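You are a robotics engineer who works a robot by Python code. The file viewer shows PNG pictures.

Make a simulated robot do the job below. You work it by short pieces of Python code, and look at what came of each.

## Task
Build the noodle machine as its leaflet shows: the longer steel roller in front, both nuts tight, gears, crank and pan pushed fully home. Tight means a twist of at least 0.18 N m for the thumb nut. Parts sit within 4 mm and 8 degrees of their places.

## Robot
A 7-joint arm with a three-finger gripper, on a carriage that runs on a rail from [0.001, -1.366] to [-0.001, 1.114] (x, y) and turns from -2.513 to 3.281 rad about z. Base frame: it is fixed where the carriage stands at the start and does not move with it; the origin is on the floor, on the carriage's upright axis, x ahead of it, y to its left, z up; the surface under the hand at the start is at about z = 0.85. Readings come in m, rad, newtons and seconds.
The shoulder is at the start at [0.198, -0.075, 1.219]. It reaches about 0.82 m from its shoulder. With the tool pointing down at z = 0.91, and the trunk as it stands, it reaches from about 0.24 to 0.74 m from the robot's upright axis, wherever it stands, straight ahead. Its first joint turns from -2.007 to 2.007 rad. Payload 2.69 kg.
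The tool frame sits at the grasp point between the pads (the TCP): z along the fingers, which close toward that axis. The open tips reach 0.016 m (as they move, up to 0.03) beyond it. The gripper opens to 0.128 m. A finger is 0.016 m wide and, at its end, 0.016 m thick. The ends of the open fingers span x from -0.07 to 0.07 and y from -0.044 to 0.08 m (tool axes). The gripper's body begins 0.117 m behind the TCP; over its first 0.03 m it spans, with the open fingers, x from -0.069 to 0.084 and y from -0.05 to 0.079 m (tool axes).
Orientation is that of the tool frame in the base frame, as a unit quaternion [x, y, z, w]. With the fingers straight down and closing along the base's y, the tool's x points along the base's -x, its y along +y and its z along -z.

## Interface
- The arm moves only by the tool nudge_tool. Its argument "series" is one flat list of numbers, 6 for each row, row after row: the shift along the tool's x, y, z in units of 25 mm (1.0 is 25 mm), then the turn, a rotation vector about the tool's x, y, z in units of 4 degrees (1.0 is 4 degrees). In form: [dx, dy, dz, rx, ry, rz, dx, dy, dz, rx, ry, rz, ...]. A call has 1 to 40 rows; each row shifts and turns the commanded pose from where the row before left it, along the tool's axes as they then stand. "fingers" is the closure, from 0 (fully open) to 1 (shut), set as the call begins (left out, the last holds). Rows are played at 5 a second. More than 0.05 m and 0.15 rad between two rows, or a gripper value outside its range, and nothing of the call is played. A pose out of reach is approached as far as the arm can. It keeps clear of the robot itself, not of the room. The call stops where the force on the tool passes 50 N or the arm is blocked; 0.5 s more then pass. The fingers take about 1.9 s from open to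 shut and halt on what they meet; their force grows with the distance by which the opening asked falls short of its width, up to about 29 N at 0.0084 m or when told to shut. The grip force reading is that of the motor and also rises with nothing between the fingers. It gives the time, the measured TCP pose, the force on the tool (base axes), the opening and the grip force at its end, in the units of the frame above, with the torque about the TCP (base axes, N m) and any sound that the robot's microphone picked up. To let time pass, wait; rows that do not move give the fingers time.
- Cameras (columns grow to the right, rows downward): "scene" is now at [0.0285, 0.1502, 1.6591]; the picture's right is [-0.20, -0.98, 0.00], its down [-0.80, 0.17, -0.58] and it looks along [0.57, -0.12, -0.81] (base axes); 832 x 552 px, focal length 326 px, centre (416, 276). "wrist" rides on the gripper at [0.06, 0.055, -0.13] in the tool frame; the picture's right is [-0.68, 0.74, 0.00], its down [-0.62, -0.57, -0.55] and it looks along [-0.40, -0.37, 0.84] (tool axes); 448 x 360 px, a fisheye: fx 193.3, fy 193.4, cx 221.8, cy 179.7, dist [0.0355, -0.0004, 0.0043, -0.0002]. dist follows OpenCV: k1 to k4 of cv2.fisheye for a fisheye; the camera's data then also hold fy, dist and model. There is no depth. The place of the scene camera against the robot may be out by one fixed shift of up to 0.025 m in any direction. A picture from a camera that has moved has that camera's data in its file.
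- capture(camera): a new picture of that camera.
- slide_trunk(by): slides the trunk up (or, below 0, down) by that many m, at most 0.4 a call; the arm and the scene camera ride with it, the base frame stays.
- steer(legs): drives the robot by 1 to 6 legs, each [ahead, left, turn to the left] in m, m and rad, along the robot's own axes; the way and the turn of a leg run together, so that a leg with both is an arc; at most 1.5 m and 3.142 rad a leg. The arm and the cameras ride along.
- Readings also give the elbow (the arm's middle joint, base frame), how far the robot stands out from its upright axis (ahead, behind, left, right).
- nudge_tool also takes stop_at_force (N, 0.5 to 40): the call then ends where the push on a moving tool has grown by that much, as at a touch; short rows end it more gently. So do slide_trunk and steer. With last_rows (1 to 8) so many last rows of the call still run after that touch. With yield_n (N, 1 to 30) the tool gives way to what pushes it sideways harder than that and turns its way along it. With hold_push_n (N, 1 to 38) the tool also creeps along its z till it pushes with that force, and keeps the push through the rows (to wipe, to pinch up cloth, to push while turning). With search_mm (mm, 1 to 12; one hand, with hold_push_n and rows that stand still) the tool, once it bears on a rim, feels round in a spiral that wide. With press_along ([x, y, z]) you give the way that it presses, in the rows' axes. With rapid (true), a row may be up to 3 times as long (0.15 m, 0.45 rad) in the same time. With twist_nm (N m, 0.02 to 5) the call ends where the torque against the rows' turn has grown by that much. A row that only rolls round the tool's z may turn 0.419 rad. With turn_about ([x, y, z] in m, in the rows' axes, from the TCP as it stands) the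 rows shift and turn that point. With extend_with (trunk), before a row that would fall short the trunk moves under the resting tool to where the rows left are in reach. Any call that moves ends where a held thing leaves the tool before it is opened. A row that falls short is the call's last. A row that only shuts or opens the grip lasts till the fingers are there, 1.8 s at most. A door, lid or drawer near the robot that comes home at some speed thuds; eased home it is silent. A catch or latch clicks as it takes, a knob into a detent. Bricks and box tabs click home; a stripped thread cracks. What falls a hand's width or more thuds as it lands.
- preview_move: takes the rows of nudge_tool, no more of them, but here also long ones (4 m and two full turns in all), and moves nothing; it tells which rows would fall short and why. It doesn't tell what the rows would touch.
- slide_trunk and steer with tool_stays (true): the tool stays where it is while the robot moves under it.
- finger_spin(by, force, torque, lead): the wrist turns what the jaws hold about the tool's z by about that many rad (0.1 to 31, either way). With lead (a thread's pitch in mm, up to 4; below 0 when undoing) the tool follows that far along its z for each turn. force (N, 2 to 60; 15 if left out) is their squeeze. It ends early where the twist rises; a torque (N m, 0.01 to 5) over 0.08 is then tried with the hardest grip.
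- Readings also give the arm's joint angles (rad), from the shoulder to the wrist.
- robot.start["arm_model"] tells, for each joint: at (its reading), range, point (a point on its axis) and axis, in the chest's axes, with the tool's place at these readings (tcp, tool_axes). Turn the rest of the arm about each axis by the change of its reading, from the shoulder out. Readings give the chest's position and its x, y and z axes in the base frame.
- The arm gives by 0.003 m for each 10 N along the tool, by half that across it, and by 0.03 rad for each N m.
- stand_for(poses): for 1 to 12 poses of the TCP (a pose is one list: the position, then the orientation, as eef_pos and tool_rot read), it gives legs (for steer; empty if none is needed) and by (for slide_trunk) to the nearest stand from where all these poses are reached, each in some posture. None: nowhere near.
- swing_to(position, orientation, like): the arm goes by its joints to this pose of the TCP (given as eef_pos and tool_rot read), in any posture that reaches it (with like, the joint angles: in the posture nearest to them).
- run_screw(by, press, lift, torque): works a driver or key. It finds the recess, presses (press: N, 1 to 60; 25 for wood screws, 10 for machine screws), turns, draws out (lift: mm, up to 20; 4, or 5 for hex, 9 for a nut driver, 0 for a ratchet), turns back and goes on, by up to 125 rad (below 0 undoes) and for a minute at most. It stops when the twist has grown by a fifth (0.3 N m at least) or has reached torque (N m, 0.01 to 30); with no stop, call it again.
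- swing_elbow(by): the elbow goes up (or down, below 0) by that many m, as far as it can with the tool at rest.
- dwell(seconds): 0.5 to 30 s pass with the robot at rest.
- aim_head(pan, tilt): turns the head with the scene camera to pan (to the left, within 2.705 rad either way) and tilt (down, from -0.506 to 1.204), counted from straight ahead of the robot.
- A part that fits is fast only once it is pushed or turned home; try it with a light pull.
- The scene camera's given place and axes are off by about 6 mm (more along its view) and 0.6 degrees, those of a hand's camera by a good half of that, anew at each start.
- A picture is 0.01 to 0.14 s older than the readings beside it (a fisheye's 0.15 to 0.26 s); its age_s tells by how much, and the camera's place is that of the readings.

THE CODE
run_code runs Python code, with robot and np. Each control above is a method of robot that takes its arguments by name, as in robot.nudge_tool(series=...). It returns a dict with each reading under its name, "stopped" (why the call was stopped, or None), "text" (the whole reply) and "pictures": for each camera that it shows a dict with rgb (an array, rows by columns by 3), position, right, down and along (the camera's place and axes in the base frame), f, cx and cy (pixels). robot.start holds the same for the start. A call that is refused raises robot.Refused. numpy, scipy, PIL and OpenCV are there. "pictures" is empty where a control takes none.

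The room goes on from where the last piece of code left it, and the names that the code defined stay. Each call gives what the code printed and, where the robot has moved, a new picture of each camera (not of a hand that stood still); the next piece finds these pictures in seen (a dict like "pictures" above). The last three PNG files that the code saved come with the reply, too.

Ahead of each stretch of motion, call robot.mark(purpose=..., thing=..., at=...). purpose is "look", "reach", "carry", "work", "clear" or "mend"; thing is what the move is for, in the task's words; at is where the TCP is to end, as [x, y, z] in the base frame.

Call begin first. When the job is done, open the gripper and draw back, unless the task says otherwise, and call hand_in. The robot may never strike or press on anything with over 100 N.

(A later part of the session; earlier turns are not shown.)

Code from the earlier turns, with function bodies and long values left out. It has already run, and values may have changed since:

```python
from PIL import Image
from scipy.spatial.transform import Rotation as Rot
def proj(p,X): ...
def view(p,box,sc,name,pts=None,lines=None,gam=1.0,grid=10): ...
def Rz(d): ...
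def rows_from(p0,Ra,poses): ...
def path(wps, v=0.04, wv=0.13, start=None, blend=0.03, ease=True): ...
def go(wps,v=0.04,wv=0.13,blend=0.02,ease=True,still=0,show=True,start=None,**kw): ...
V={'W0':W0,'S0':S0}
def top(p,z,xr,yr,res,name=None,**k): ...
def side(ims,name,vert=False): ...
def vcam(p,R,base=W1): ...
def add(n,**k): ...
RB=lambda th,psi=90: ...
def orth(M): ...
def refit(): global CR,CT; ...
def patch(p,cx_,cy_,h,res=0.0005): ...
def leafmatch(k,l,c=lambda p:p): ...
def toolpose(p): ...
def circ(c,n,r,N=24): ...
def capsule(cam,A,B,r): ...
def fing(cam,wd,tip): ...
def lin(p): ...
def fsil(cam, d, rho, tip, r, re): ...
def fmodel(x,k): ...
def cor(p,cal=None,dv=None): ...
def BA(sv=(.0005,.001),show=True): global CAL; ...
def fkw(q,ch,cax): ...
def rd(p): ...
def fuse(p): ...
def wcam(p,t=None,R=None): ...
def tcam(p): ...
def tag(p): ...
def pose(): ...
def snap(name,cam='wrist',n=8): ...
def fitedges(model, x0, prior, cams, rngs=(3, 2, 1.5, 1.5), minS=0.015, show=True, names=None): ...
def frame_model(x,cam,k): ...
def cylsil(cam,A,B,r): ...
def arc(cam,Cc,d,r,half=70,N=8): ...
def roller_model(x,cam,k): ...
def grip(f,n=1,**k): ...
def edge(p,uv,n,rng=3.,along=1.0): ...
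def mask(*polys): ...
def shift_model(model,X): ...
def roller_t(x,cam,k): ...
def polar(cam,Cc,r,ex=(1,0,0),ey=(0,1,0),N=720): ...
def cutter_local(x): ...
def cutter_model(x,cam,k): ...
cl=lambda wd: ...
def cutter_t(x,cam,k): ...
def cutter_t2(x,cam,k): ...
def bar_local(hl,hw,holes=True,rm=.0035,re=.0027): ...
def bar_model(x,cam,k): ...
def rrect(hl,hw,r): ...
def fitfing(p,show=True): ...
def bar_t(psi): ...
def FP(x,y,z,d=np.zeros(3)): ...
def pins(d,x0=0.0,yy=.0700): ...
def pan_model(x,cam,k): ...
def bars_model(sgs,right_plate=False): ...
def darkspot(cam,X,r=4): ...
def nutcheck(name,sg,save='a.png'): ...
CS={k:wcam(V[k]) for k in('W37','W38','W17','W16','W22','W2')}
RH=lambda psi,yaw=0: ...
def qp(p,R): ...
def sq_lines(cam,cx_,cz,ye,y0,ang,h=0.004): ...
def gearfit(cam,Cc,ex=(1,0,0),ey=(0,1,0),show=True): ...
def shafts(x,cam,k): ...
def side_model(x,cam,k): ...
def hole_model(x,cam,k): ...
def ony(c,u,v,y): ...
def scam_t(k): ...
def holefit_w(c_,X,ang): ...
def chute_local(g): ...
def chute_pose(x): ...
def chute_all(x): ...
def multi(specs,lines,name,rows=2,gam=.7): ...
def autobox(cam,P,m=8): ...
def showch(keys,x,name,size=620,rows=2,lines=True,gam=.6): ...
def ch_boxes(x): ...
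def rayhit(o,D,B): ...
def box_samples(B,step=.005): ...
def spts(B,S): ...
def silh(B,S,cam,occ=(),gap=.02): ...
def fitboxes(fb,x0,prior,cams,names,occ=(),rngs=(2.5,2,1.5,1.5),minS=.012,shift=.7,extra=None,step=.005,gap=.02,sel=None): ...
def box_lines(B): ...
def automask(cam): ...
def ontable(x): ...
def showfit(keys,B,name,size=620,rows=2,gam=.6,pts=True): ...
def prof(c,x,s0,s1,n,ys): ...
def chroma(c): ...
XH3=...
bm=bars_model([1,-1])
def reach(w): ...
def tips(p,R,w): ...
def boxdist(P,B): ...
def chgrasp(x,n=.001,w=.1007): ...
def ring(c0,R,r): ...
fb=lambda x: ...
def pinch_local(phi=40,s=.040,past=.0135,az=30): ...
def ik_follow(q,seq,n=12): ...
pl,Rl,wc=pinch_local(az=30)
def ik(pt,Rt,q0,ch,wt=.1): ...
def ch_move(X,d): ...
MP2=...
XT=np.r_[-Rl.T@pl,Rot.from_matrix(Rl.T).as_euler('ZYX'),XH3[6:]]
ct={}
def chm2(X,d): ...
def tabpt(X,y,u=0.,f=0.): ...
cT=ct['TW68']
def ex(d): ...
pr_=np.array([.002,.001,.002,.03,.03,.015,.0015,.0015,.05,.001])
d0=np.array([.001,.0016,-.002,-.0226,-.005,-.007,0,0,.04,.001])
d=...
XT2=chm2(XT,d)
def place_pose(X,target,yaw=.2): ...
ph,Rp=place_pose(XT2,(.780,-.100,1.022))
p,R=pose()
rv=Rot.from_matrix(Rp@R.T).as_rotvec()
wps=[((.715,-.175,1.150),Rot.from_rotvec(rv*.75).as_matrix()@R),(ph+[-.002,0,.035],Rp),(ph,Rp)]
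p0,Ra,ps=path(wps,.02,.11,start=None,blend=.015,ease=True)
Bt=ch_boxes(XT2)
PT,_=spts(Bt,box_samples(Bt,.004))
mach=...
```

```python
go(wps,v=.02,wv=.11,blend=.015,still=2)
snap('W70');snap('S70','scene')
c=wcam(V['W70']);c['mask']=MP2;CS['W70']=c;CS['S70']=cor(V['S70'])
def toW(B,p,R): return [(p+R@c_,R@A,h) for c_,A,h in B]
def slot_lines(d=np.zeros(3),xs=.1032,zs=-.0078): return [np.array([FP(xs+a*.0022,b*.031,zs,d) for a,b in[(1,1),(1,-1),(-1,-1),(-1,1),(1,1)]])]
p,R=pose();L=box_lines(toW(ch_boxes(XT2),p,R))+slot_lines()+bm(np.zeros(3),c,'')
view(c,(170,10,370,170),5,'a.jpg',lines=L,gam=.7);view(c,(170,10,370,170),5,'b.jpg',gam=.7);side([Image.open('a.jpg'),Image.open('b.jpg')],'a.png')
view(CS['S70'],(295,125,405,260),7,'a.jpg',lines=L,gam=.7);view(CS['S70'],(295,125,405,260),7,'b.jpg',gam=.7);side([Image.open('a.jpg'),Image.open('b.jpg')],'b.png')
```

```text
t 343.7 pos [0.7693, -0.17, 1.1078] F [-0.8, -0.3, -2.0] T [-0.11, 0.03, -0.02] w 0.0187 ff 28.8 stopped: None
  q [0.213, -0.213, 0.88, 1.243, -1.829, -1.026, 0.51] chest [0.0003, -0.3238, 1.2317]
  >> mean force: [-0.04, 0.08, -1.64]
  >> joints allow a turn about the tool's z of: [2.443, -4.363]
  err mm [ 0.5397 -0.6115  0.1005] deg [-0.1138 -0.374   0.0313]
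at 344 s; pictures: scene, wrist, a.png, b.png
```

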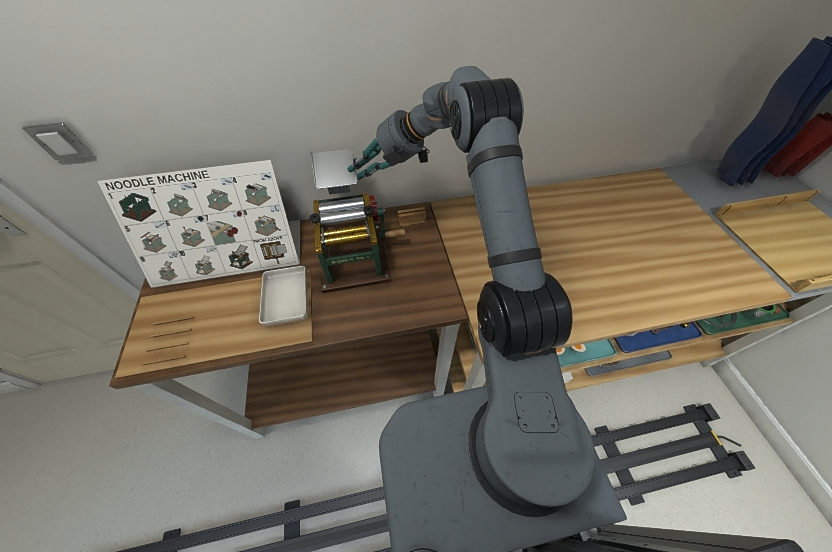

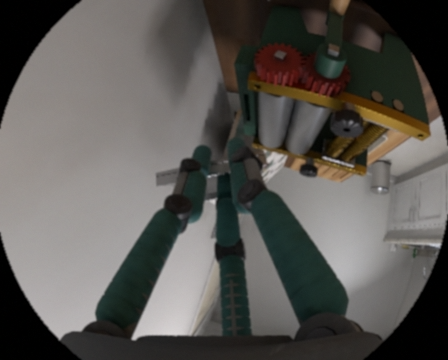

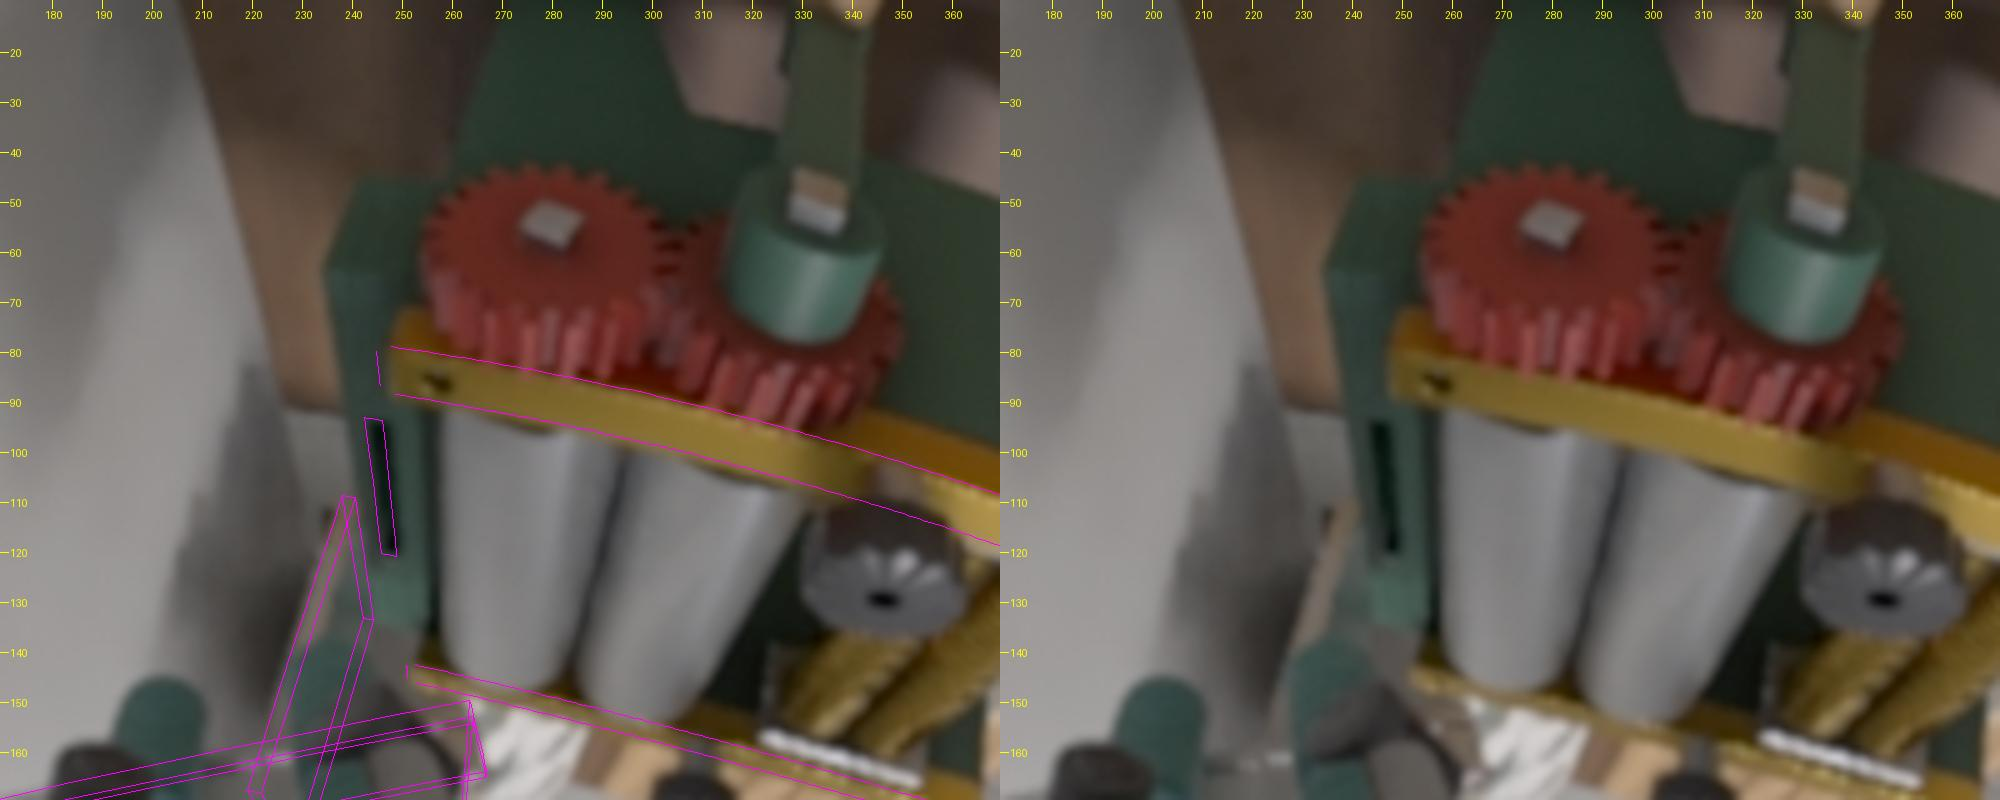

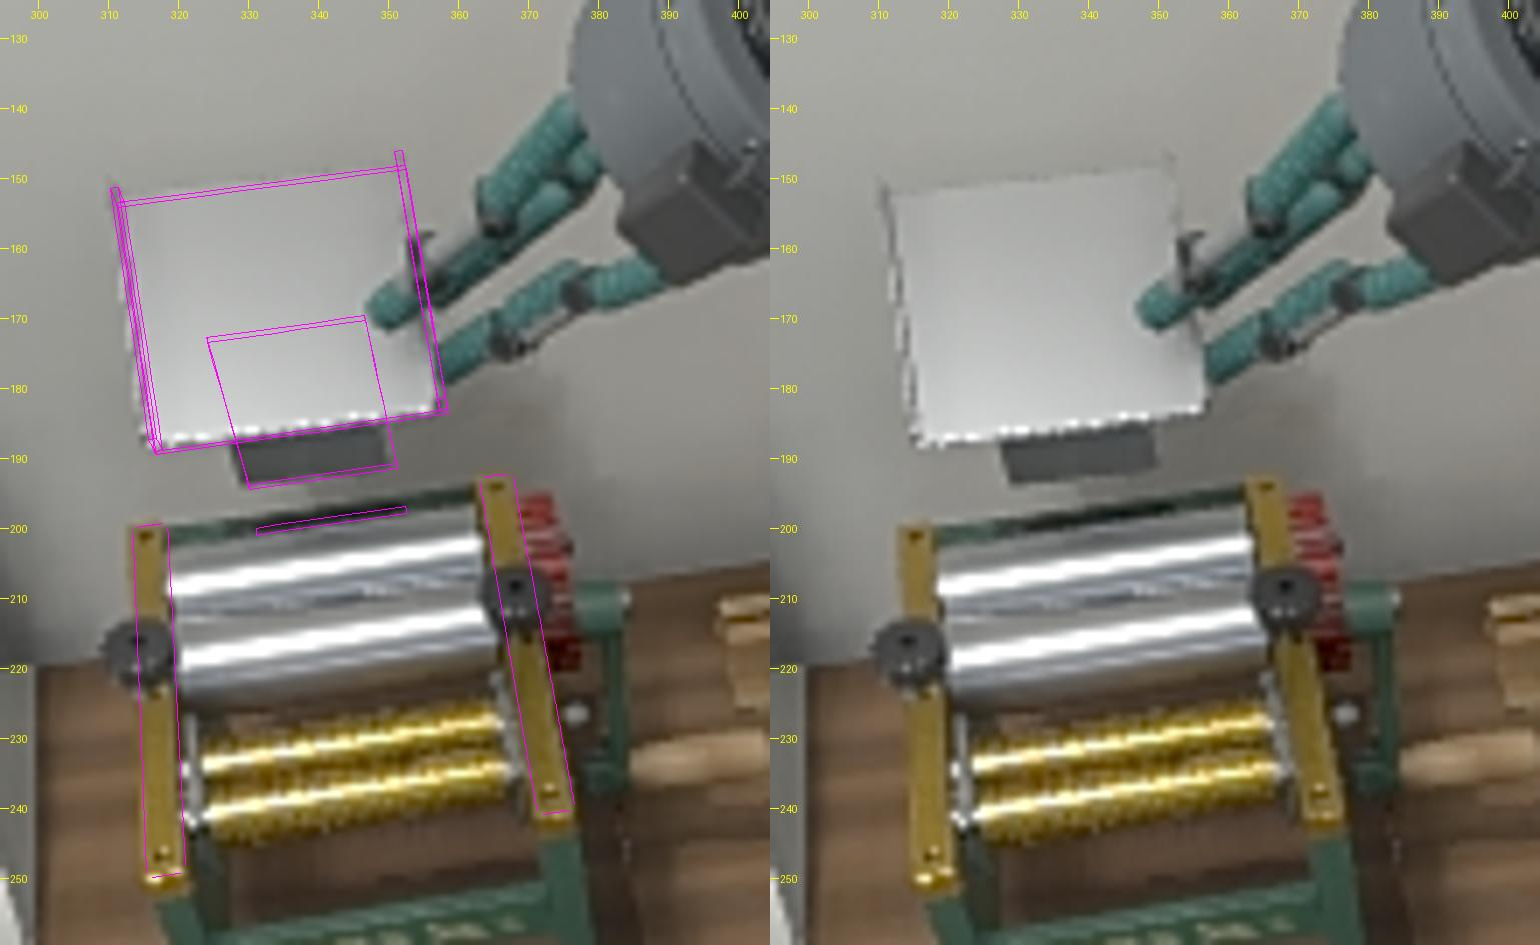

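```python
def slot_model(x,cam,k):
    F=lambda a,b:FP(.1032+a,b,-.0078,x[:3]);L=[]
    for a in(.0022,-.0022): L.append(np.linspace(F(a,-.028),F(a,.028),15))
    for b in(.031,-.031): L.append(np.linspace(F(-.0005,b),F(.0005,b),4))
    return L
def rel(kw,ks,X):
    c=CS[kw];p,R=fuse(V[kw])
    ds=fitedges(slot_model,np.zeros(3),[.003,.002,.002],{kw:c},names='xyz',minS=.008,rngs=(2,1.5,1.2))
    cs=CS[ks];dsb=fitedges(bm,np.zeros(3),[.003,.004,.003],{ks:cs},names='xyz',rngs=(2,1.5,1.2))
    def tabm(x,cam,k):
        F=lambda y,u:p+R@tabpt(X,y,u,-.0015)+x[:3]
        return [np.linspace(F(-.03,.002),F(-.03,.016),5),np.linspace(F(.03,.002),F(.03,.016),5),np.linspace(F(-.027,0),F(.027,0),12)]
    dst=fitedges(tabm,np.zeros(3),[.002,.004,.002],{ks:cs},names='xyz',rngs=(2,1.5,1.2))
    e=p+R@tabpt(X,0);print('tab end',e,'slot by wrist',FP(.1032,0,-.0078,ds),'| scene: tab',e+dst,'slot',FP(.1032,0,-.0078,dsb))
    print('tab axes',np.degrees(Rot.from_matrix(R@ch_boxes(X)[3][1]).as_rotvec()))
    return ds,dsb,dst
c=tcam(V['W70']);c['mask']=MP2;CS['TW70']=c
d2=fitboxes(lambda d:ch_boxes(ch_move(XT2,d)),np.zeros(6),[.0005,.0005,.0005,.01,.01,.005],{'TW70':c},'s y n rs ry rn'.split(),shift=.01,minS=.004,step=.002,rngs=(1.2,1.2))
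ds,dsb,dst=rel('W70','S70',XT2)
db=fitedges(lambda x,cam,k:bm(x,cam,k)+slot_model(x,cam,k),np.zeros(3),[.003]*3,{'W70':CS['W70']},names='xyz',minS=.008,rngs=(2,1.5,1.2))
dch=fitboxes(lambda d:[(c_+d[:3],A,h) for c_,A,h in toW(ch_boxes(ch_move(XT2,np.r_[0,0,0,d[3:]])),p,R)],np.zeros(6),[.003,.004,.003,.03,.01,.03],{'S70':dict(CS['S70'],mask=automask(CS['S70']))},'x y z rs ry rn'.split(),shift=.01,minS=.008)
ims=[]
for k in('W69','W70'):
    view(tcam(V[k]),(215,85,275,170),11,'t.jpg',gam=.7,pts=[tabpt(XT2,-.03),tabpt(XT2,.03),tabpt(XT2,-.03,.03)]);ims.append(Image.open('t.jpg').copy())
side(ims,'a.png')
```

```text
s=0.0(0.2) y=-0.4(0.4) n=0.2(0.2) rs=-8.3(5.2) ry=1.7(2.6) rn=2.7(3.4) med 0.31
{'TW70': (88, [0.0, -0.0])}
x=-1.4(0.4) y=0.4(1.5) z=-0.2(1.1) med 0.34
x=-0.3(1.5) y=1.6(0.3) z=-2.5(1.4) med 0.37
x=0.5(1.6) y=3.2(0.4) z=0.6(1.4) med 0.1
tab end [ 0.7811 -0.1008  1.022 ] slot by wrist [ 0.7798 -0.0992  0.9988] | scene: tab [ 0.7816 -0.0976  1.0227] slot [ 0.7809 -0.098   0.9965]
tab axes [-0.1144 -0.3738  0.2313]
x=-1.8(0.1) y=-0.1(0.4) z=0.8(0.3) med 0.25
x=6.4(2.7) y=-1.5(0.5) z=-4.9(2.0) rs=87.0(11.2) ry=12.9(7.4) rn=10.7(9.2) med 0.21
{'S70': (94, [-0.0, -0.0])}
at 344 s; pictures: a.png
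```

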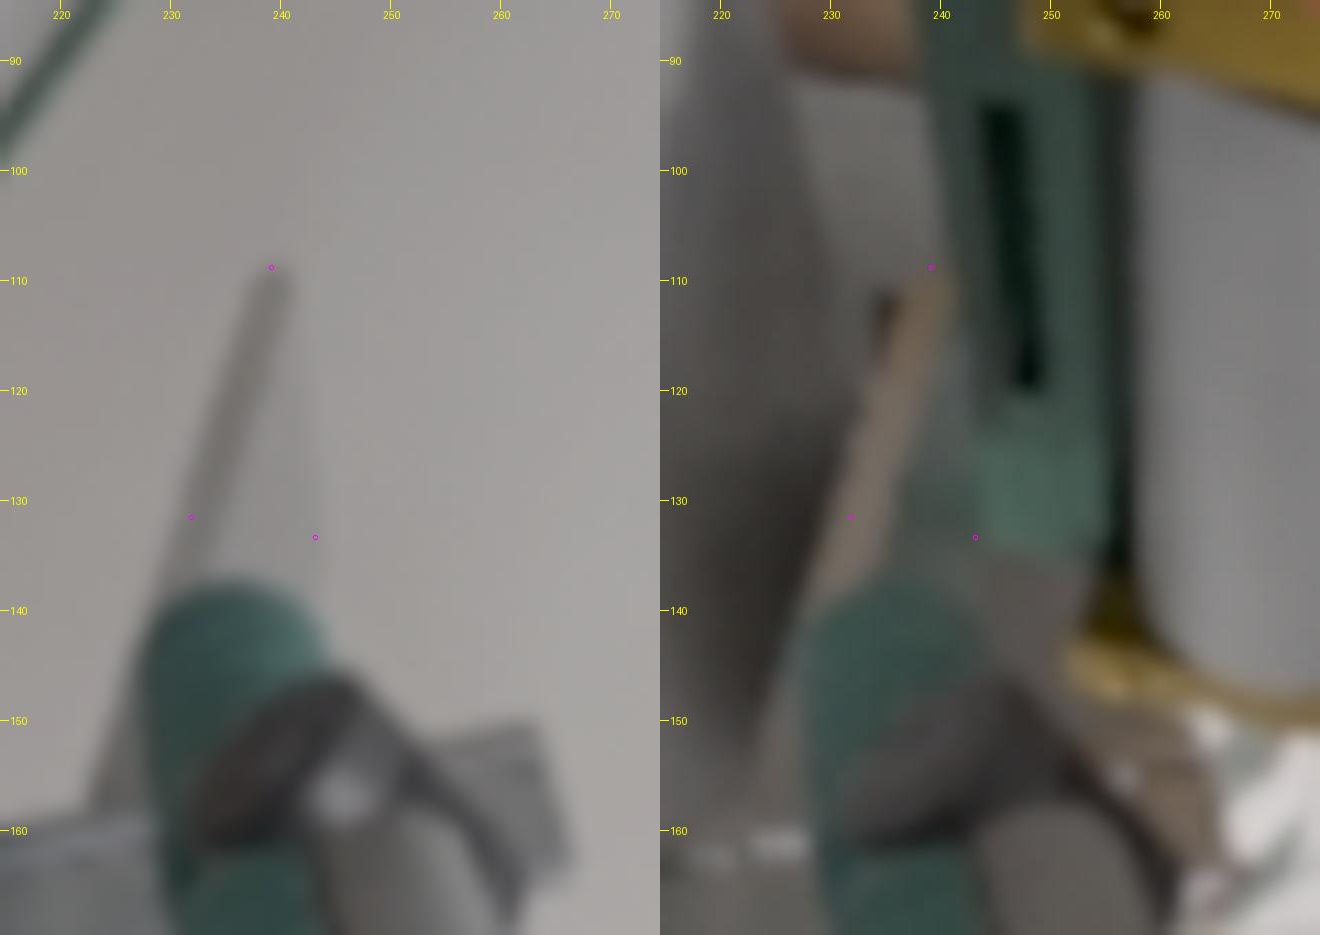

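```python
p1,Rp=place_pose(XT2,(.7794,-.1005,1.0025))
go([(p1+[0,0,.01],Rp),(p1,Rp)],v=.012,blend=.004,stop_at_force=3,still=2)
def look(n,m=None):
    kw,ks='W%d'%n,'S%d'%n;snap(kw);snap(ks,'scene');CS[kw]=wcam(V[kw]);CS[ks]=cor(V[ks])
    if m is not None: CS[kw]['mask']=m
    return CS[kw],CS[ks]
c,cs=look(71,MP2)
p,R=pose();print('tab end',p+R@tabpt(XT2,0))
db=fitedges(bm,db,[.003]*3,{'W71':c},names='xyz',minS=.008,rngs=(2,1.5,1.2))
db0=fitedges(bm,db,[.003]*3,{'W70':CS['W70']},names='xyz',minS=.008,rngs=(2,1.5,1.2))
L=[[p+R@tabpt(XT2,y,u) for u in(.02,-.004)] for y in(-.03,.03)]
view(c,(220,85,280,150),13,'a.jpg',lines=L,gam=.6);view(c,(220,85,280,150),13,'b.jpg',gam=.6);side([Image.open('a.jpg'),Image.open('b.jpg')],'a.png')
view(cs,(305,175,380,215),16,'b.png',lines=None,gam=.7)
```

```text
t 345.3 pos [0.7656, -0.1679, 1.0879] F [0.2, -0.9, -1.9] T [-0.14, 0.03, 0.0] w 0.0187 ff 27.9 stopped: None
  q [0.218, -0.22, 0.918, 1.258, -1.798, -1.004, 0.45] chest [0.0005, -0.3237, 1.2317]
  >> mean force: [0.02, 0.18, -1.73]
  >> joints allow a turn about the tool's z of: [2.443, -4.189]
  err mm [-0.9014  1.665  -0.7625] deg [0.2603 0.134  0.0907]
tab end [ 0.7782 -0.0984  1.002 ]
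x=-3.3(0.2) y=-0.7(0.4) z=1.0(0.3) med 0.24
x=-2.3(0.2) y=-0.8(0.4) z=1.6(0.3) med 0.26
at 345 s; pictures: scene, wrist, a.png, b.png
```

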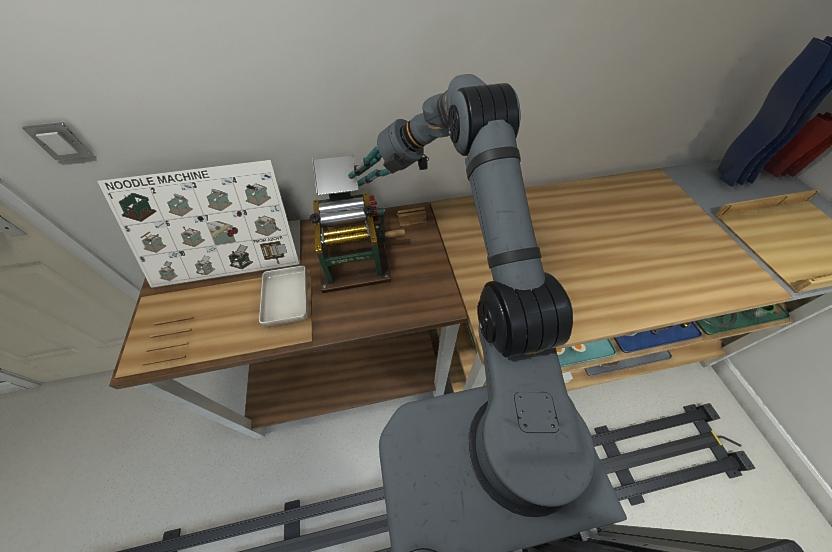

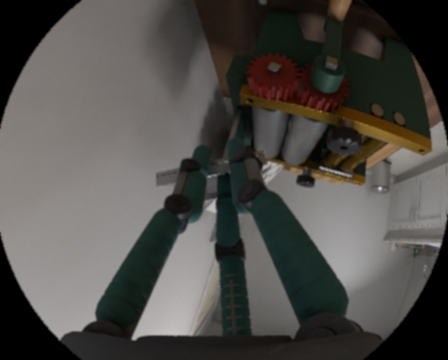

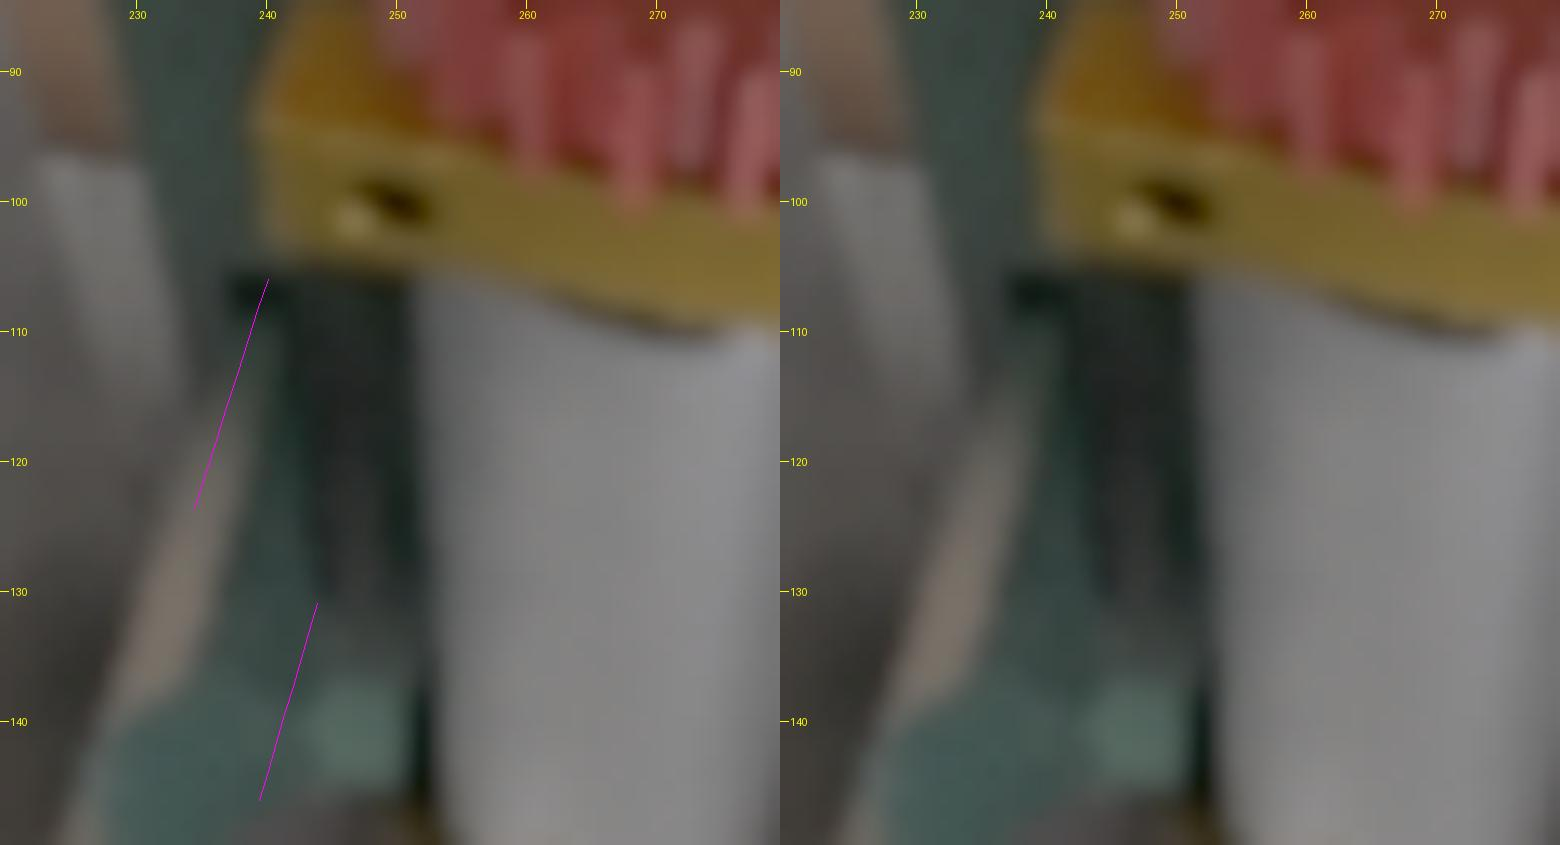

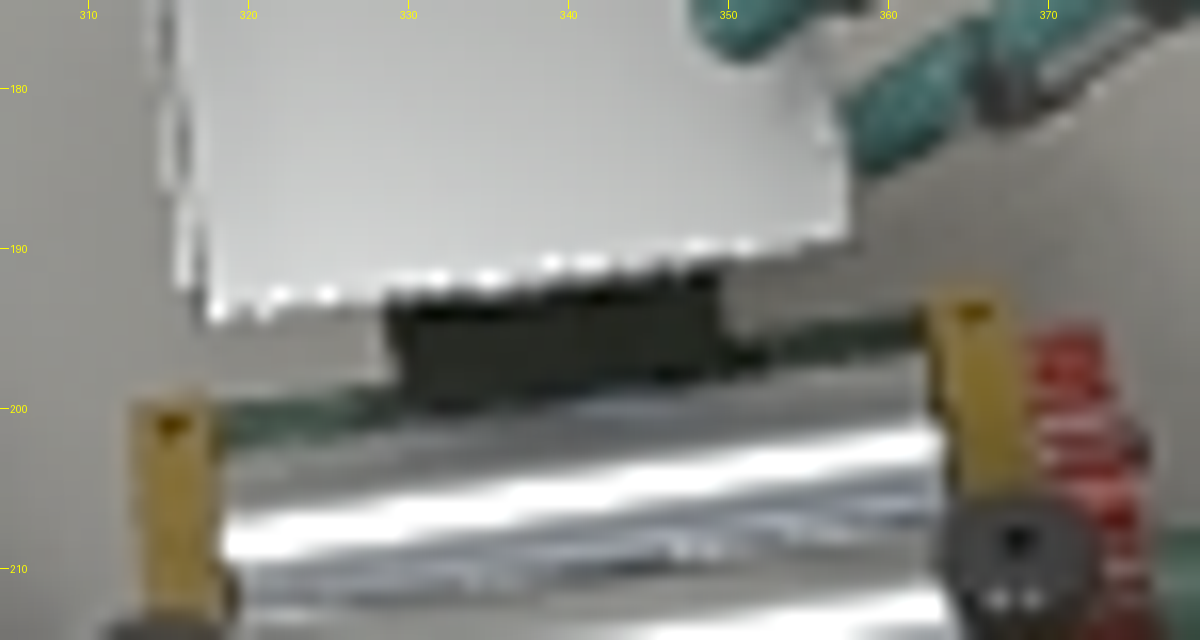

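```python
e=p+R@tabpt(XT2,0)
tg=np.array([e[0]+.0005,e[1]-.002,0])
pa,_=place_pose(XT2,tg+[0,0,1.001]);pb,_=place_pose(XT2,tg+[0,0,.990])
go([(pa,Rp),(pb,Rp)],v=.0016,blend=.0005,ease=False,stop_at_force=2.5,still=2)
c,cs=look(72,MP2)
p,R=pose();print('tab end',p+R@tabpt(XT2,0))
L=[[p+R@tabpt(XT2,y,u) for u in(.03,0)] for y in(-.03,.03)]
view(c,(220,85,280,170),10,'a.jpg',lines=L,gam=.6);view(c,(220,85,280,170),10,'b.jpg',gam=.6);side([Image.open('a.jpg'),Image.open('b.jpg')],'a.png')
view(cs,(305,175,380,215),16,'b.png',lines=None,gam=.7)
```

```text
t 347.5 pos [0.7691, -0.1712, 1.0763] F [0.2, 0.3, -3.0] T [-0.09, -0.03, 0.03] w 0.0187 ff 28.6 stopped: None
  q [0.218, -0.22, 0.937, 1.262, -1.792, -0.986, 0.421] chest [0.0004, -0.3237, 1.2317]
  >> mean force: [0.1, -0.22, -1.79]
  >> joints allow a turn about the tool's z of: [2.618, -4.189]
  err mm [ 1.2834 -0.6904  0.8655] deg [-0.125   0.1518  0.0285]
tab end [ 0.7797 -0.1013  0.9907]
at 348 s; pictures: scene, wrist, a.png, b.png
```

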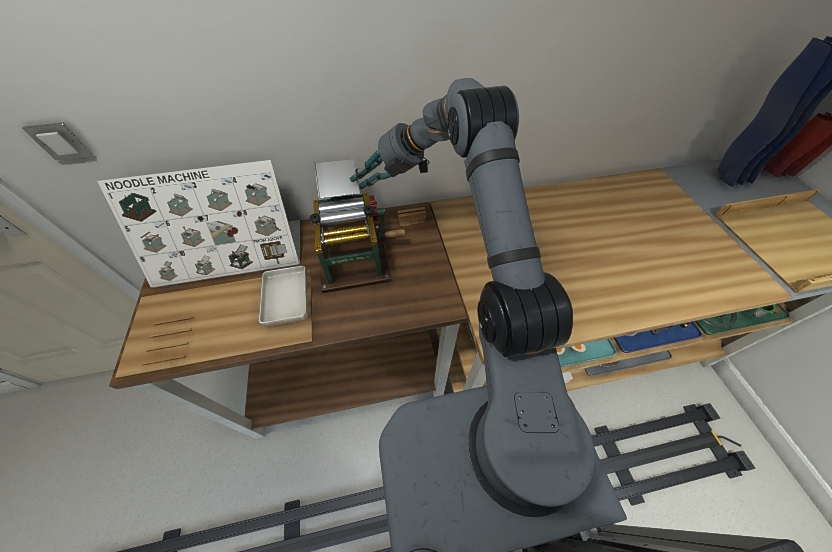

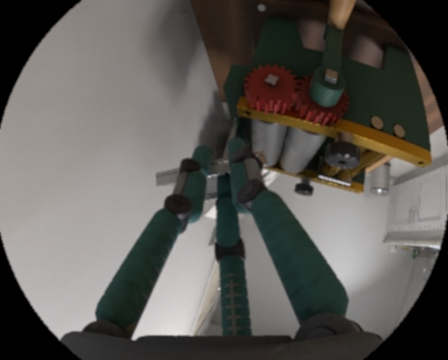

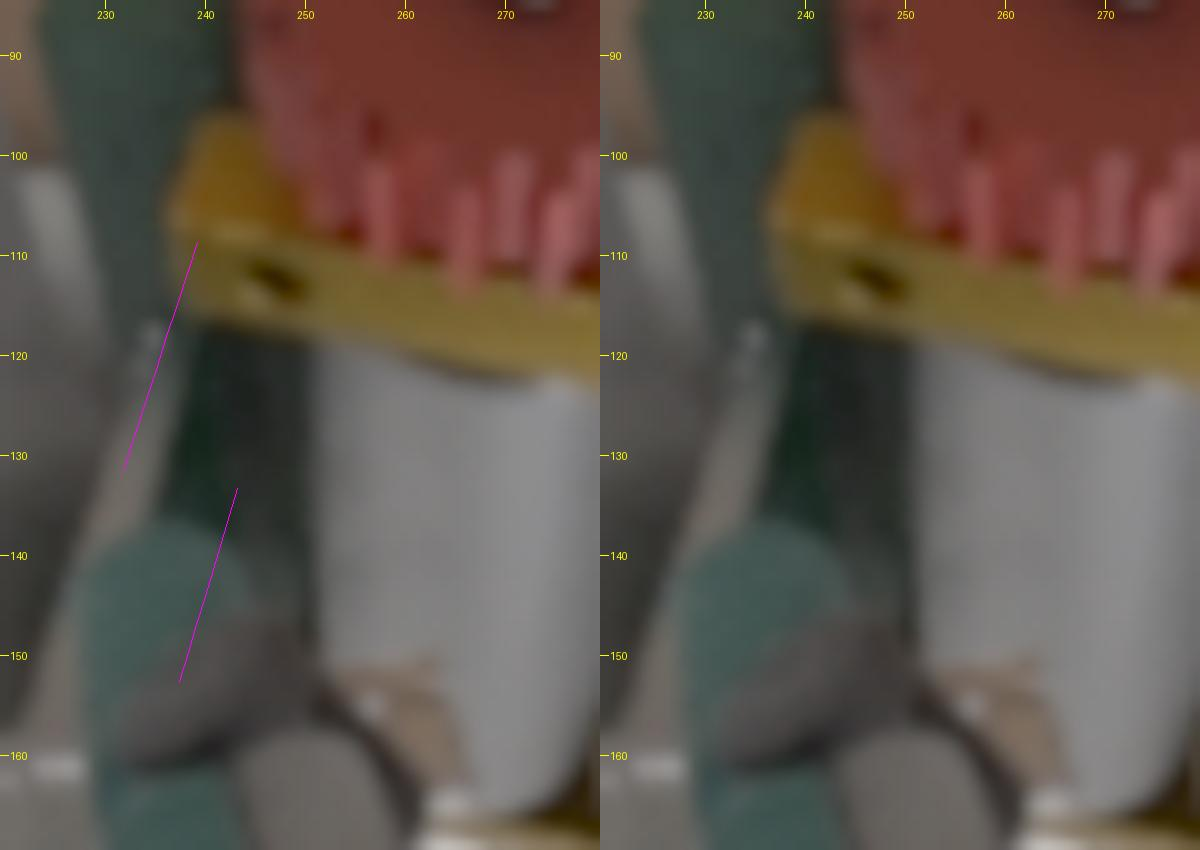

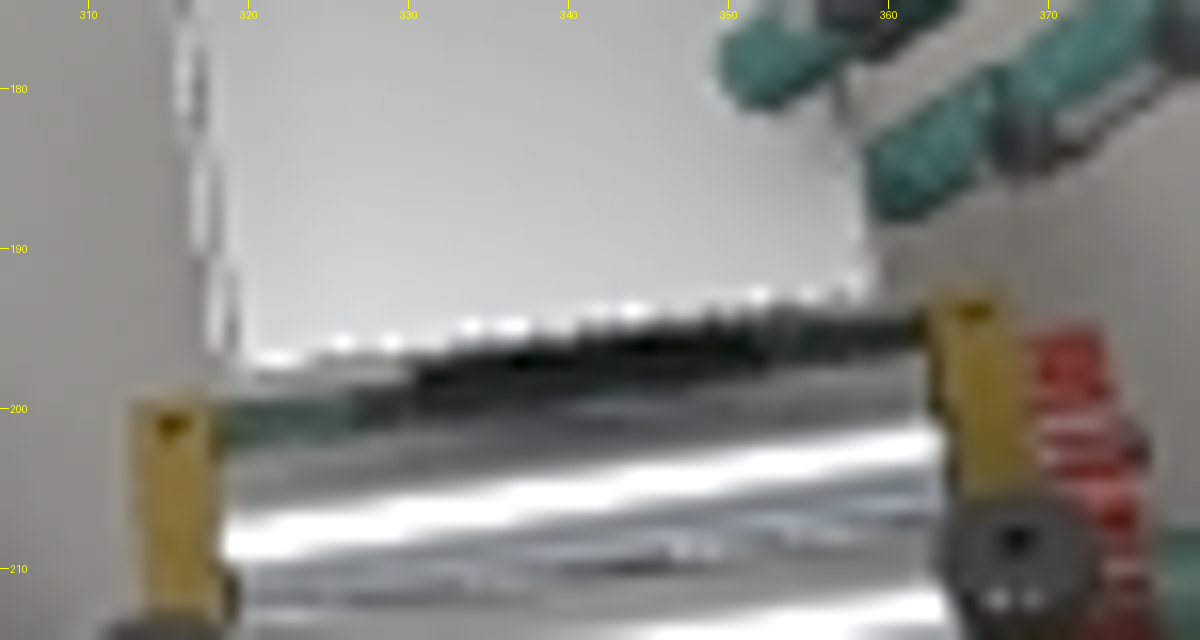

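```python
pb,_=place_pose(XT2,[.7793,-.1007,.967])
go([(pb,Rp)],v=.0018,ease=False,stop_at_force=3,still=2)
c,cs=look(73,MP2)
p,R=pose();print('tab end',p+R@tabpt(XT2,0),'tips',tips(p,R,.0187))
L=box_lines(toW(ch_boxes(XT2),p,R))
view(c,(145,85,305,215),6,'a.jpg',lines=L,gam=.6);view(c,(145,85,305,215),6,'b.jpg',gam=.6);side([Image.open('a.jpg'),Image.open('b.jpg')],'a.png')
view(cs,(305,155,390,225),12,'b.png',lines=None,gam=.7)
```

```text
t 350.3 pos [0.7666, -0.1718, 1.0618] F [2.5, -0.6, -1.5] T [-0.1, -0.08, -0.09] w 0.0187 ff 28.8 stopped: stopped in row 11: the force on the tool changed by as much as was asked; the commanded pose now lies on the row's line, as far along as the tool got
  q [0.225, -0.229, 0.962, 1.283, -1.759, -0.956, 0.354] chest [0.0007, -0.3238, 1.2317]
  >> joints allow a turn about the tool's z of: [2.618, -4.189]
  >> stopped in row 11: the force on the tool changed by as much as was asked; the commanded pose now lies on the row's line, as far along as the tool got
  err mm [-0.7131 -0.6436  8.5294] deg [-0.0828 -0.0176 -0.1388]
tab end [ 0.7788 -0.1015  0.9754] tips [[ 0.765  -0.1588  1.0307]
 [ 0.7712 -0.1391  1.0532]
 [ 0.7925 -0.1591  1.0441]]
at 350 s; pictures: scene, wrist, a.png, b.png
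```

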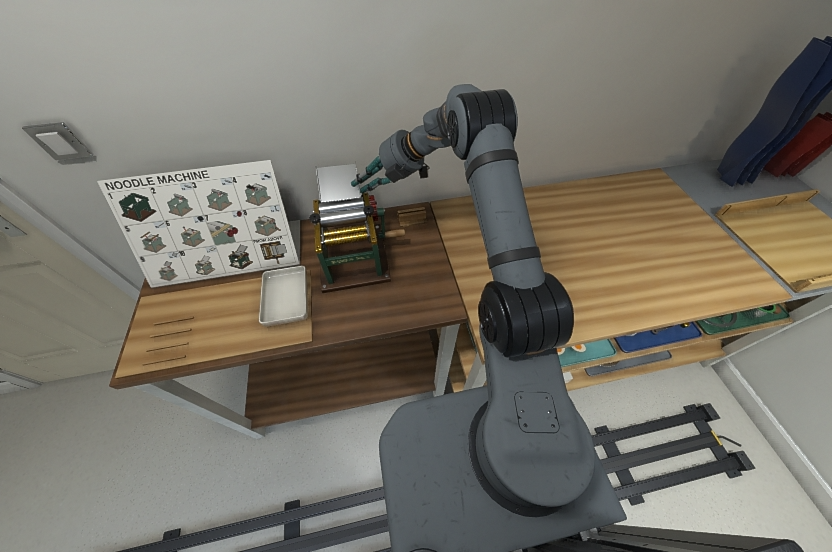

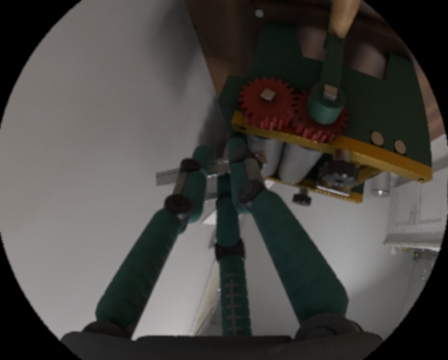

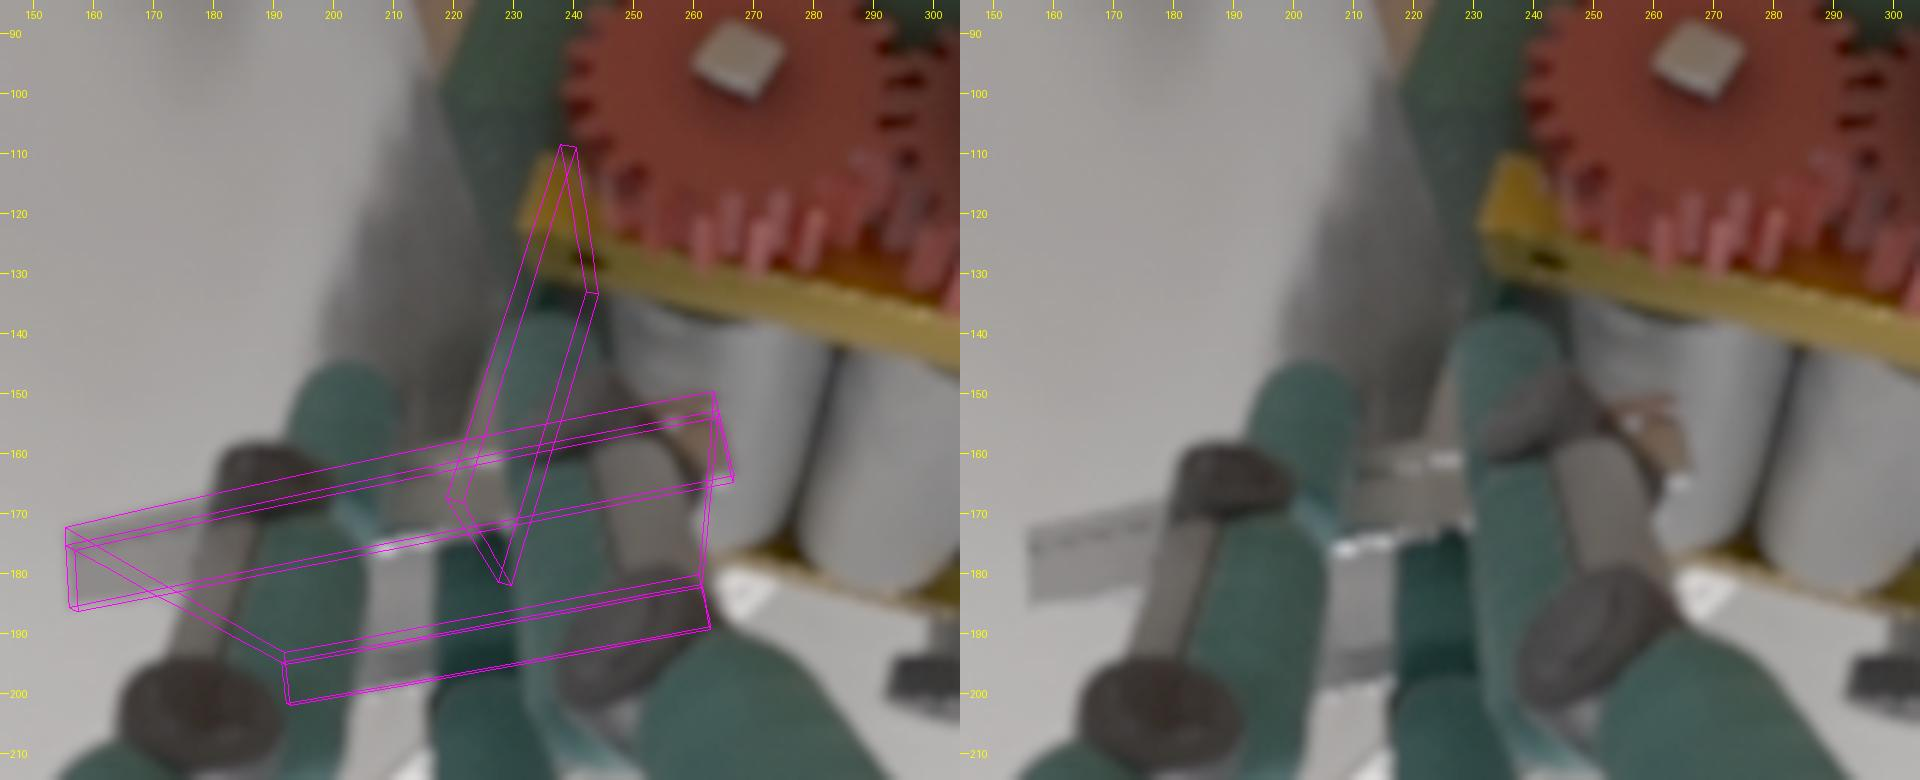

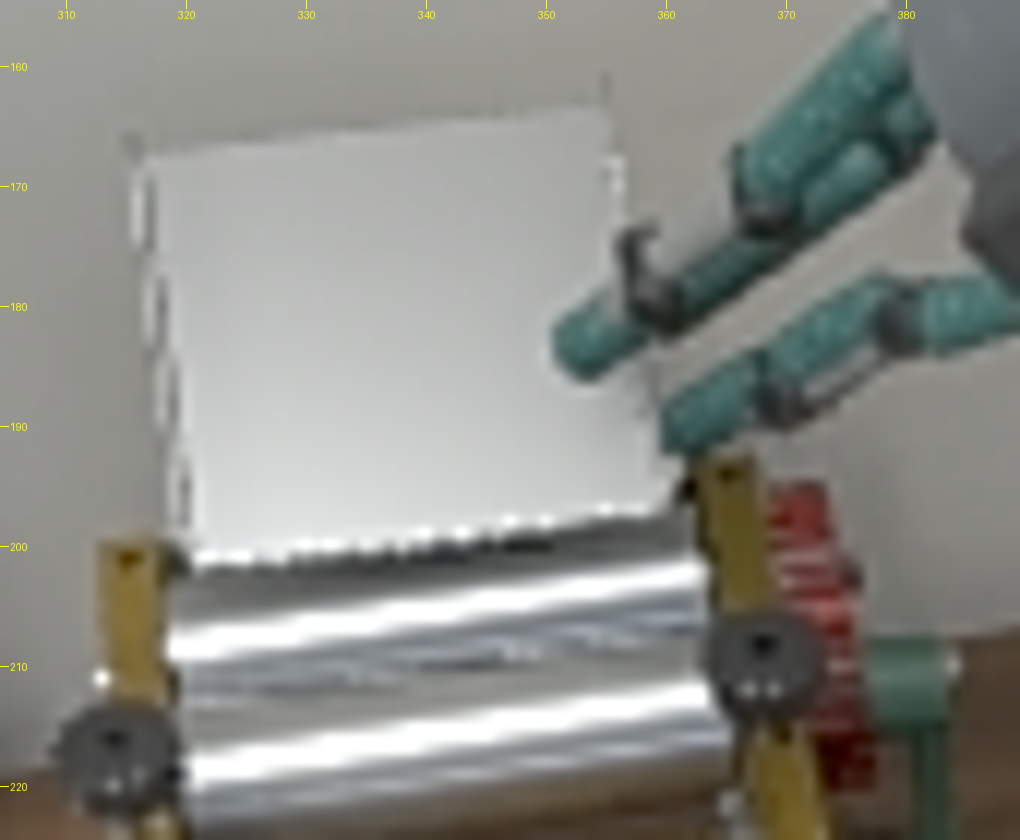

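```python
pa,_=place_pose(XT2,[.7796,-.1012,.9745]);pb,_=place_pose(XT2,[.7796,-.1012,.968])
go([(pa,Rp),(pb,Rp)],v=.001,blend=.0003,ease=False,stop_at_force=4.5,still=2)
c,cs=look(74,MP2)
p,R=pose();print('tab end',p+R@tabpt(XT2,0),'tips',tips(p,R,.0187),'ridge',p+R@XT2[:3])
L=box_lines(toW(ch_boxes(XT2),p,R))
view(c,(145,85,305,215),6,'a.jpg',lines=L,gam=.6);view(c,(145,85,305,215),6,'b.jpg',gam=.6);side([Image.open('a.jpg'),Image.open('b.jpg')],'a.png')
```

```text
t 351.6 pos [0.7668, -0.1721, 1.0617] F [1.1, -0.1, 1.5] T [-0.02, -0.07, -0.02] w 0.0187 ff 28.6 stopped: stopped in row 4: the force on the tool changed by as much as was asked; the commanded pose now lies on the row's line, as far along as the tool got
  q [0.223, -0.225, 0.969, 1.272, -1.759, -0.965, 0.361] chest [0.0001, -0.3238, 1.2317]
  >> joints allow a turn about the tool's z of: [2.618, -4.189]
  >> stopped in row 4: the force on the tool changed by as much as was asked; the commanded pose now lies on the row's line, as far along as the tool got
  err mm [-0.9937 -1.0194  7.311 ] deg [ 0.0758  0.039  -0.0371]
tab end [ 0.7786 -0.1021  0.9754] tips [[ 0.765  -0.1596  1.0305]
 [ 0.7712 -0.14    1.0531]
 [ 0.7925 -0.1599  1.0439]] ridge [ 0.7385 -0.1023  1.0312]
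at 352 s; pictures: scene, wrist, a.png
```

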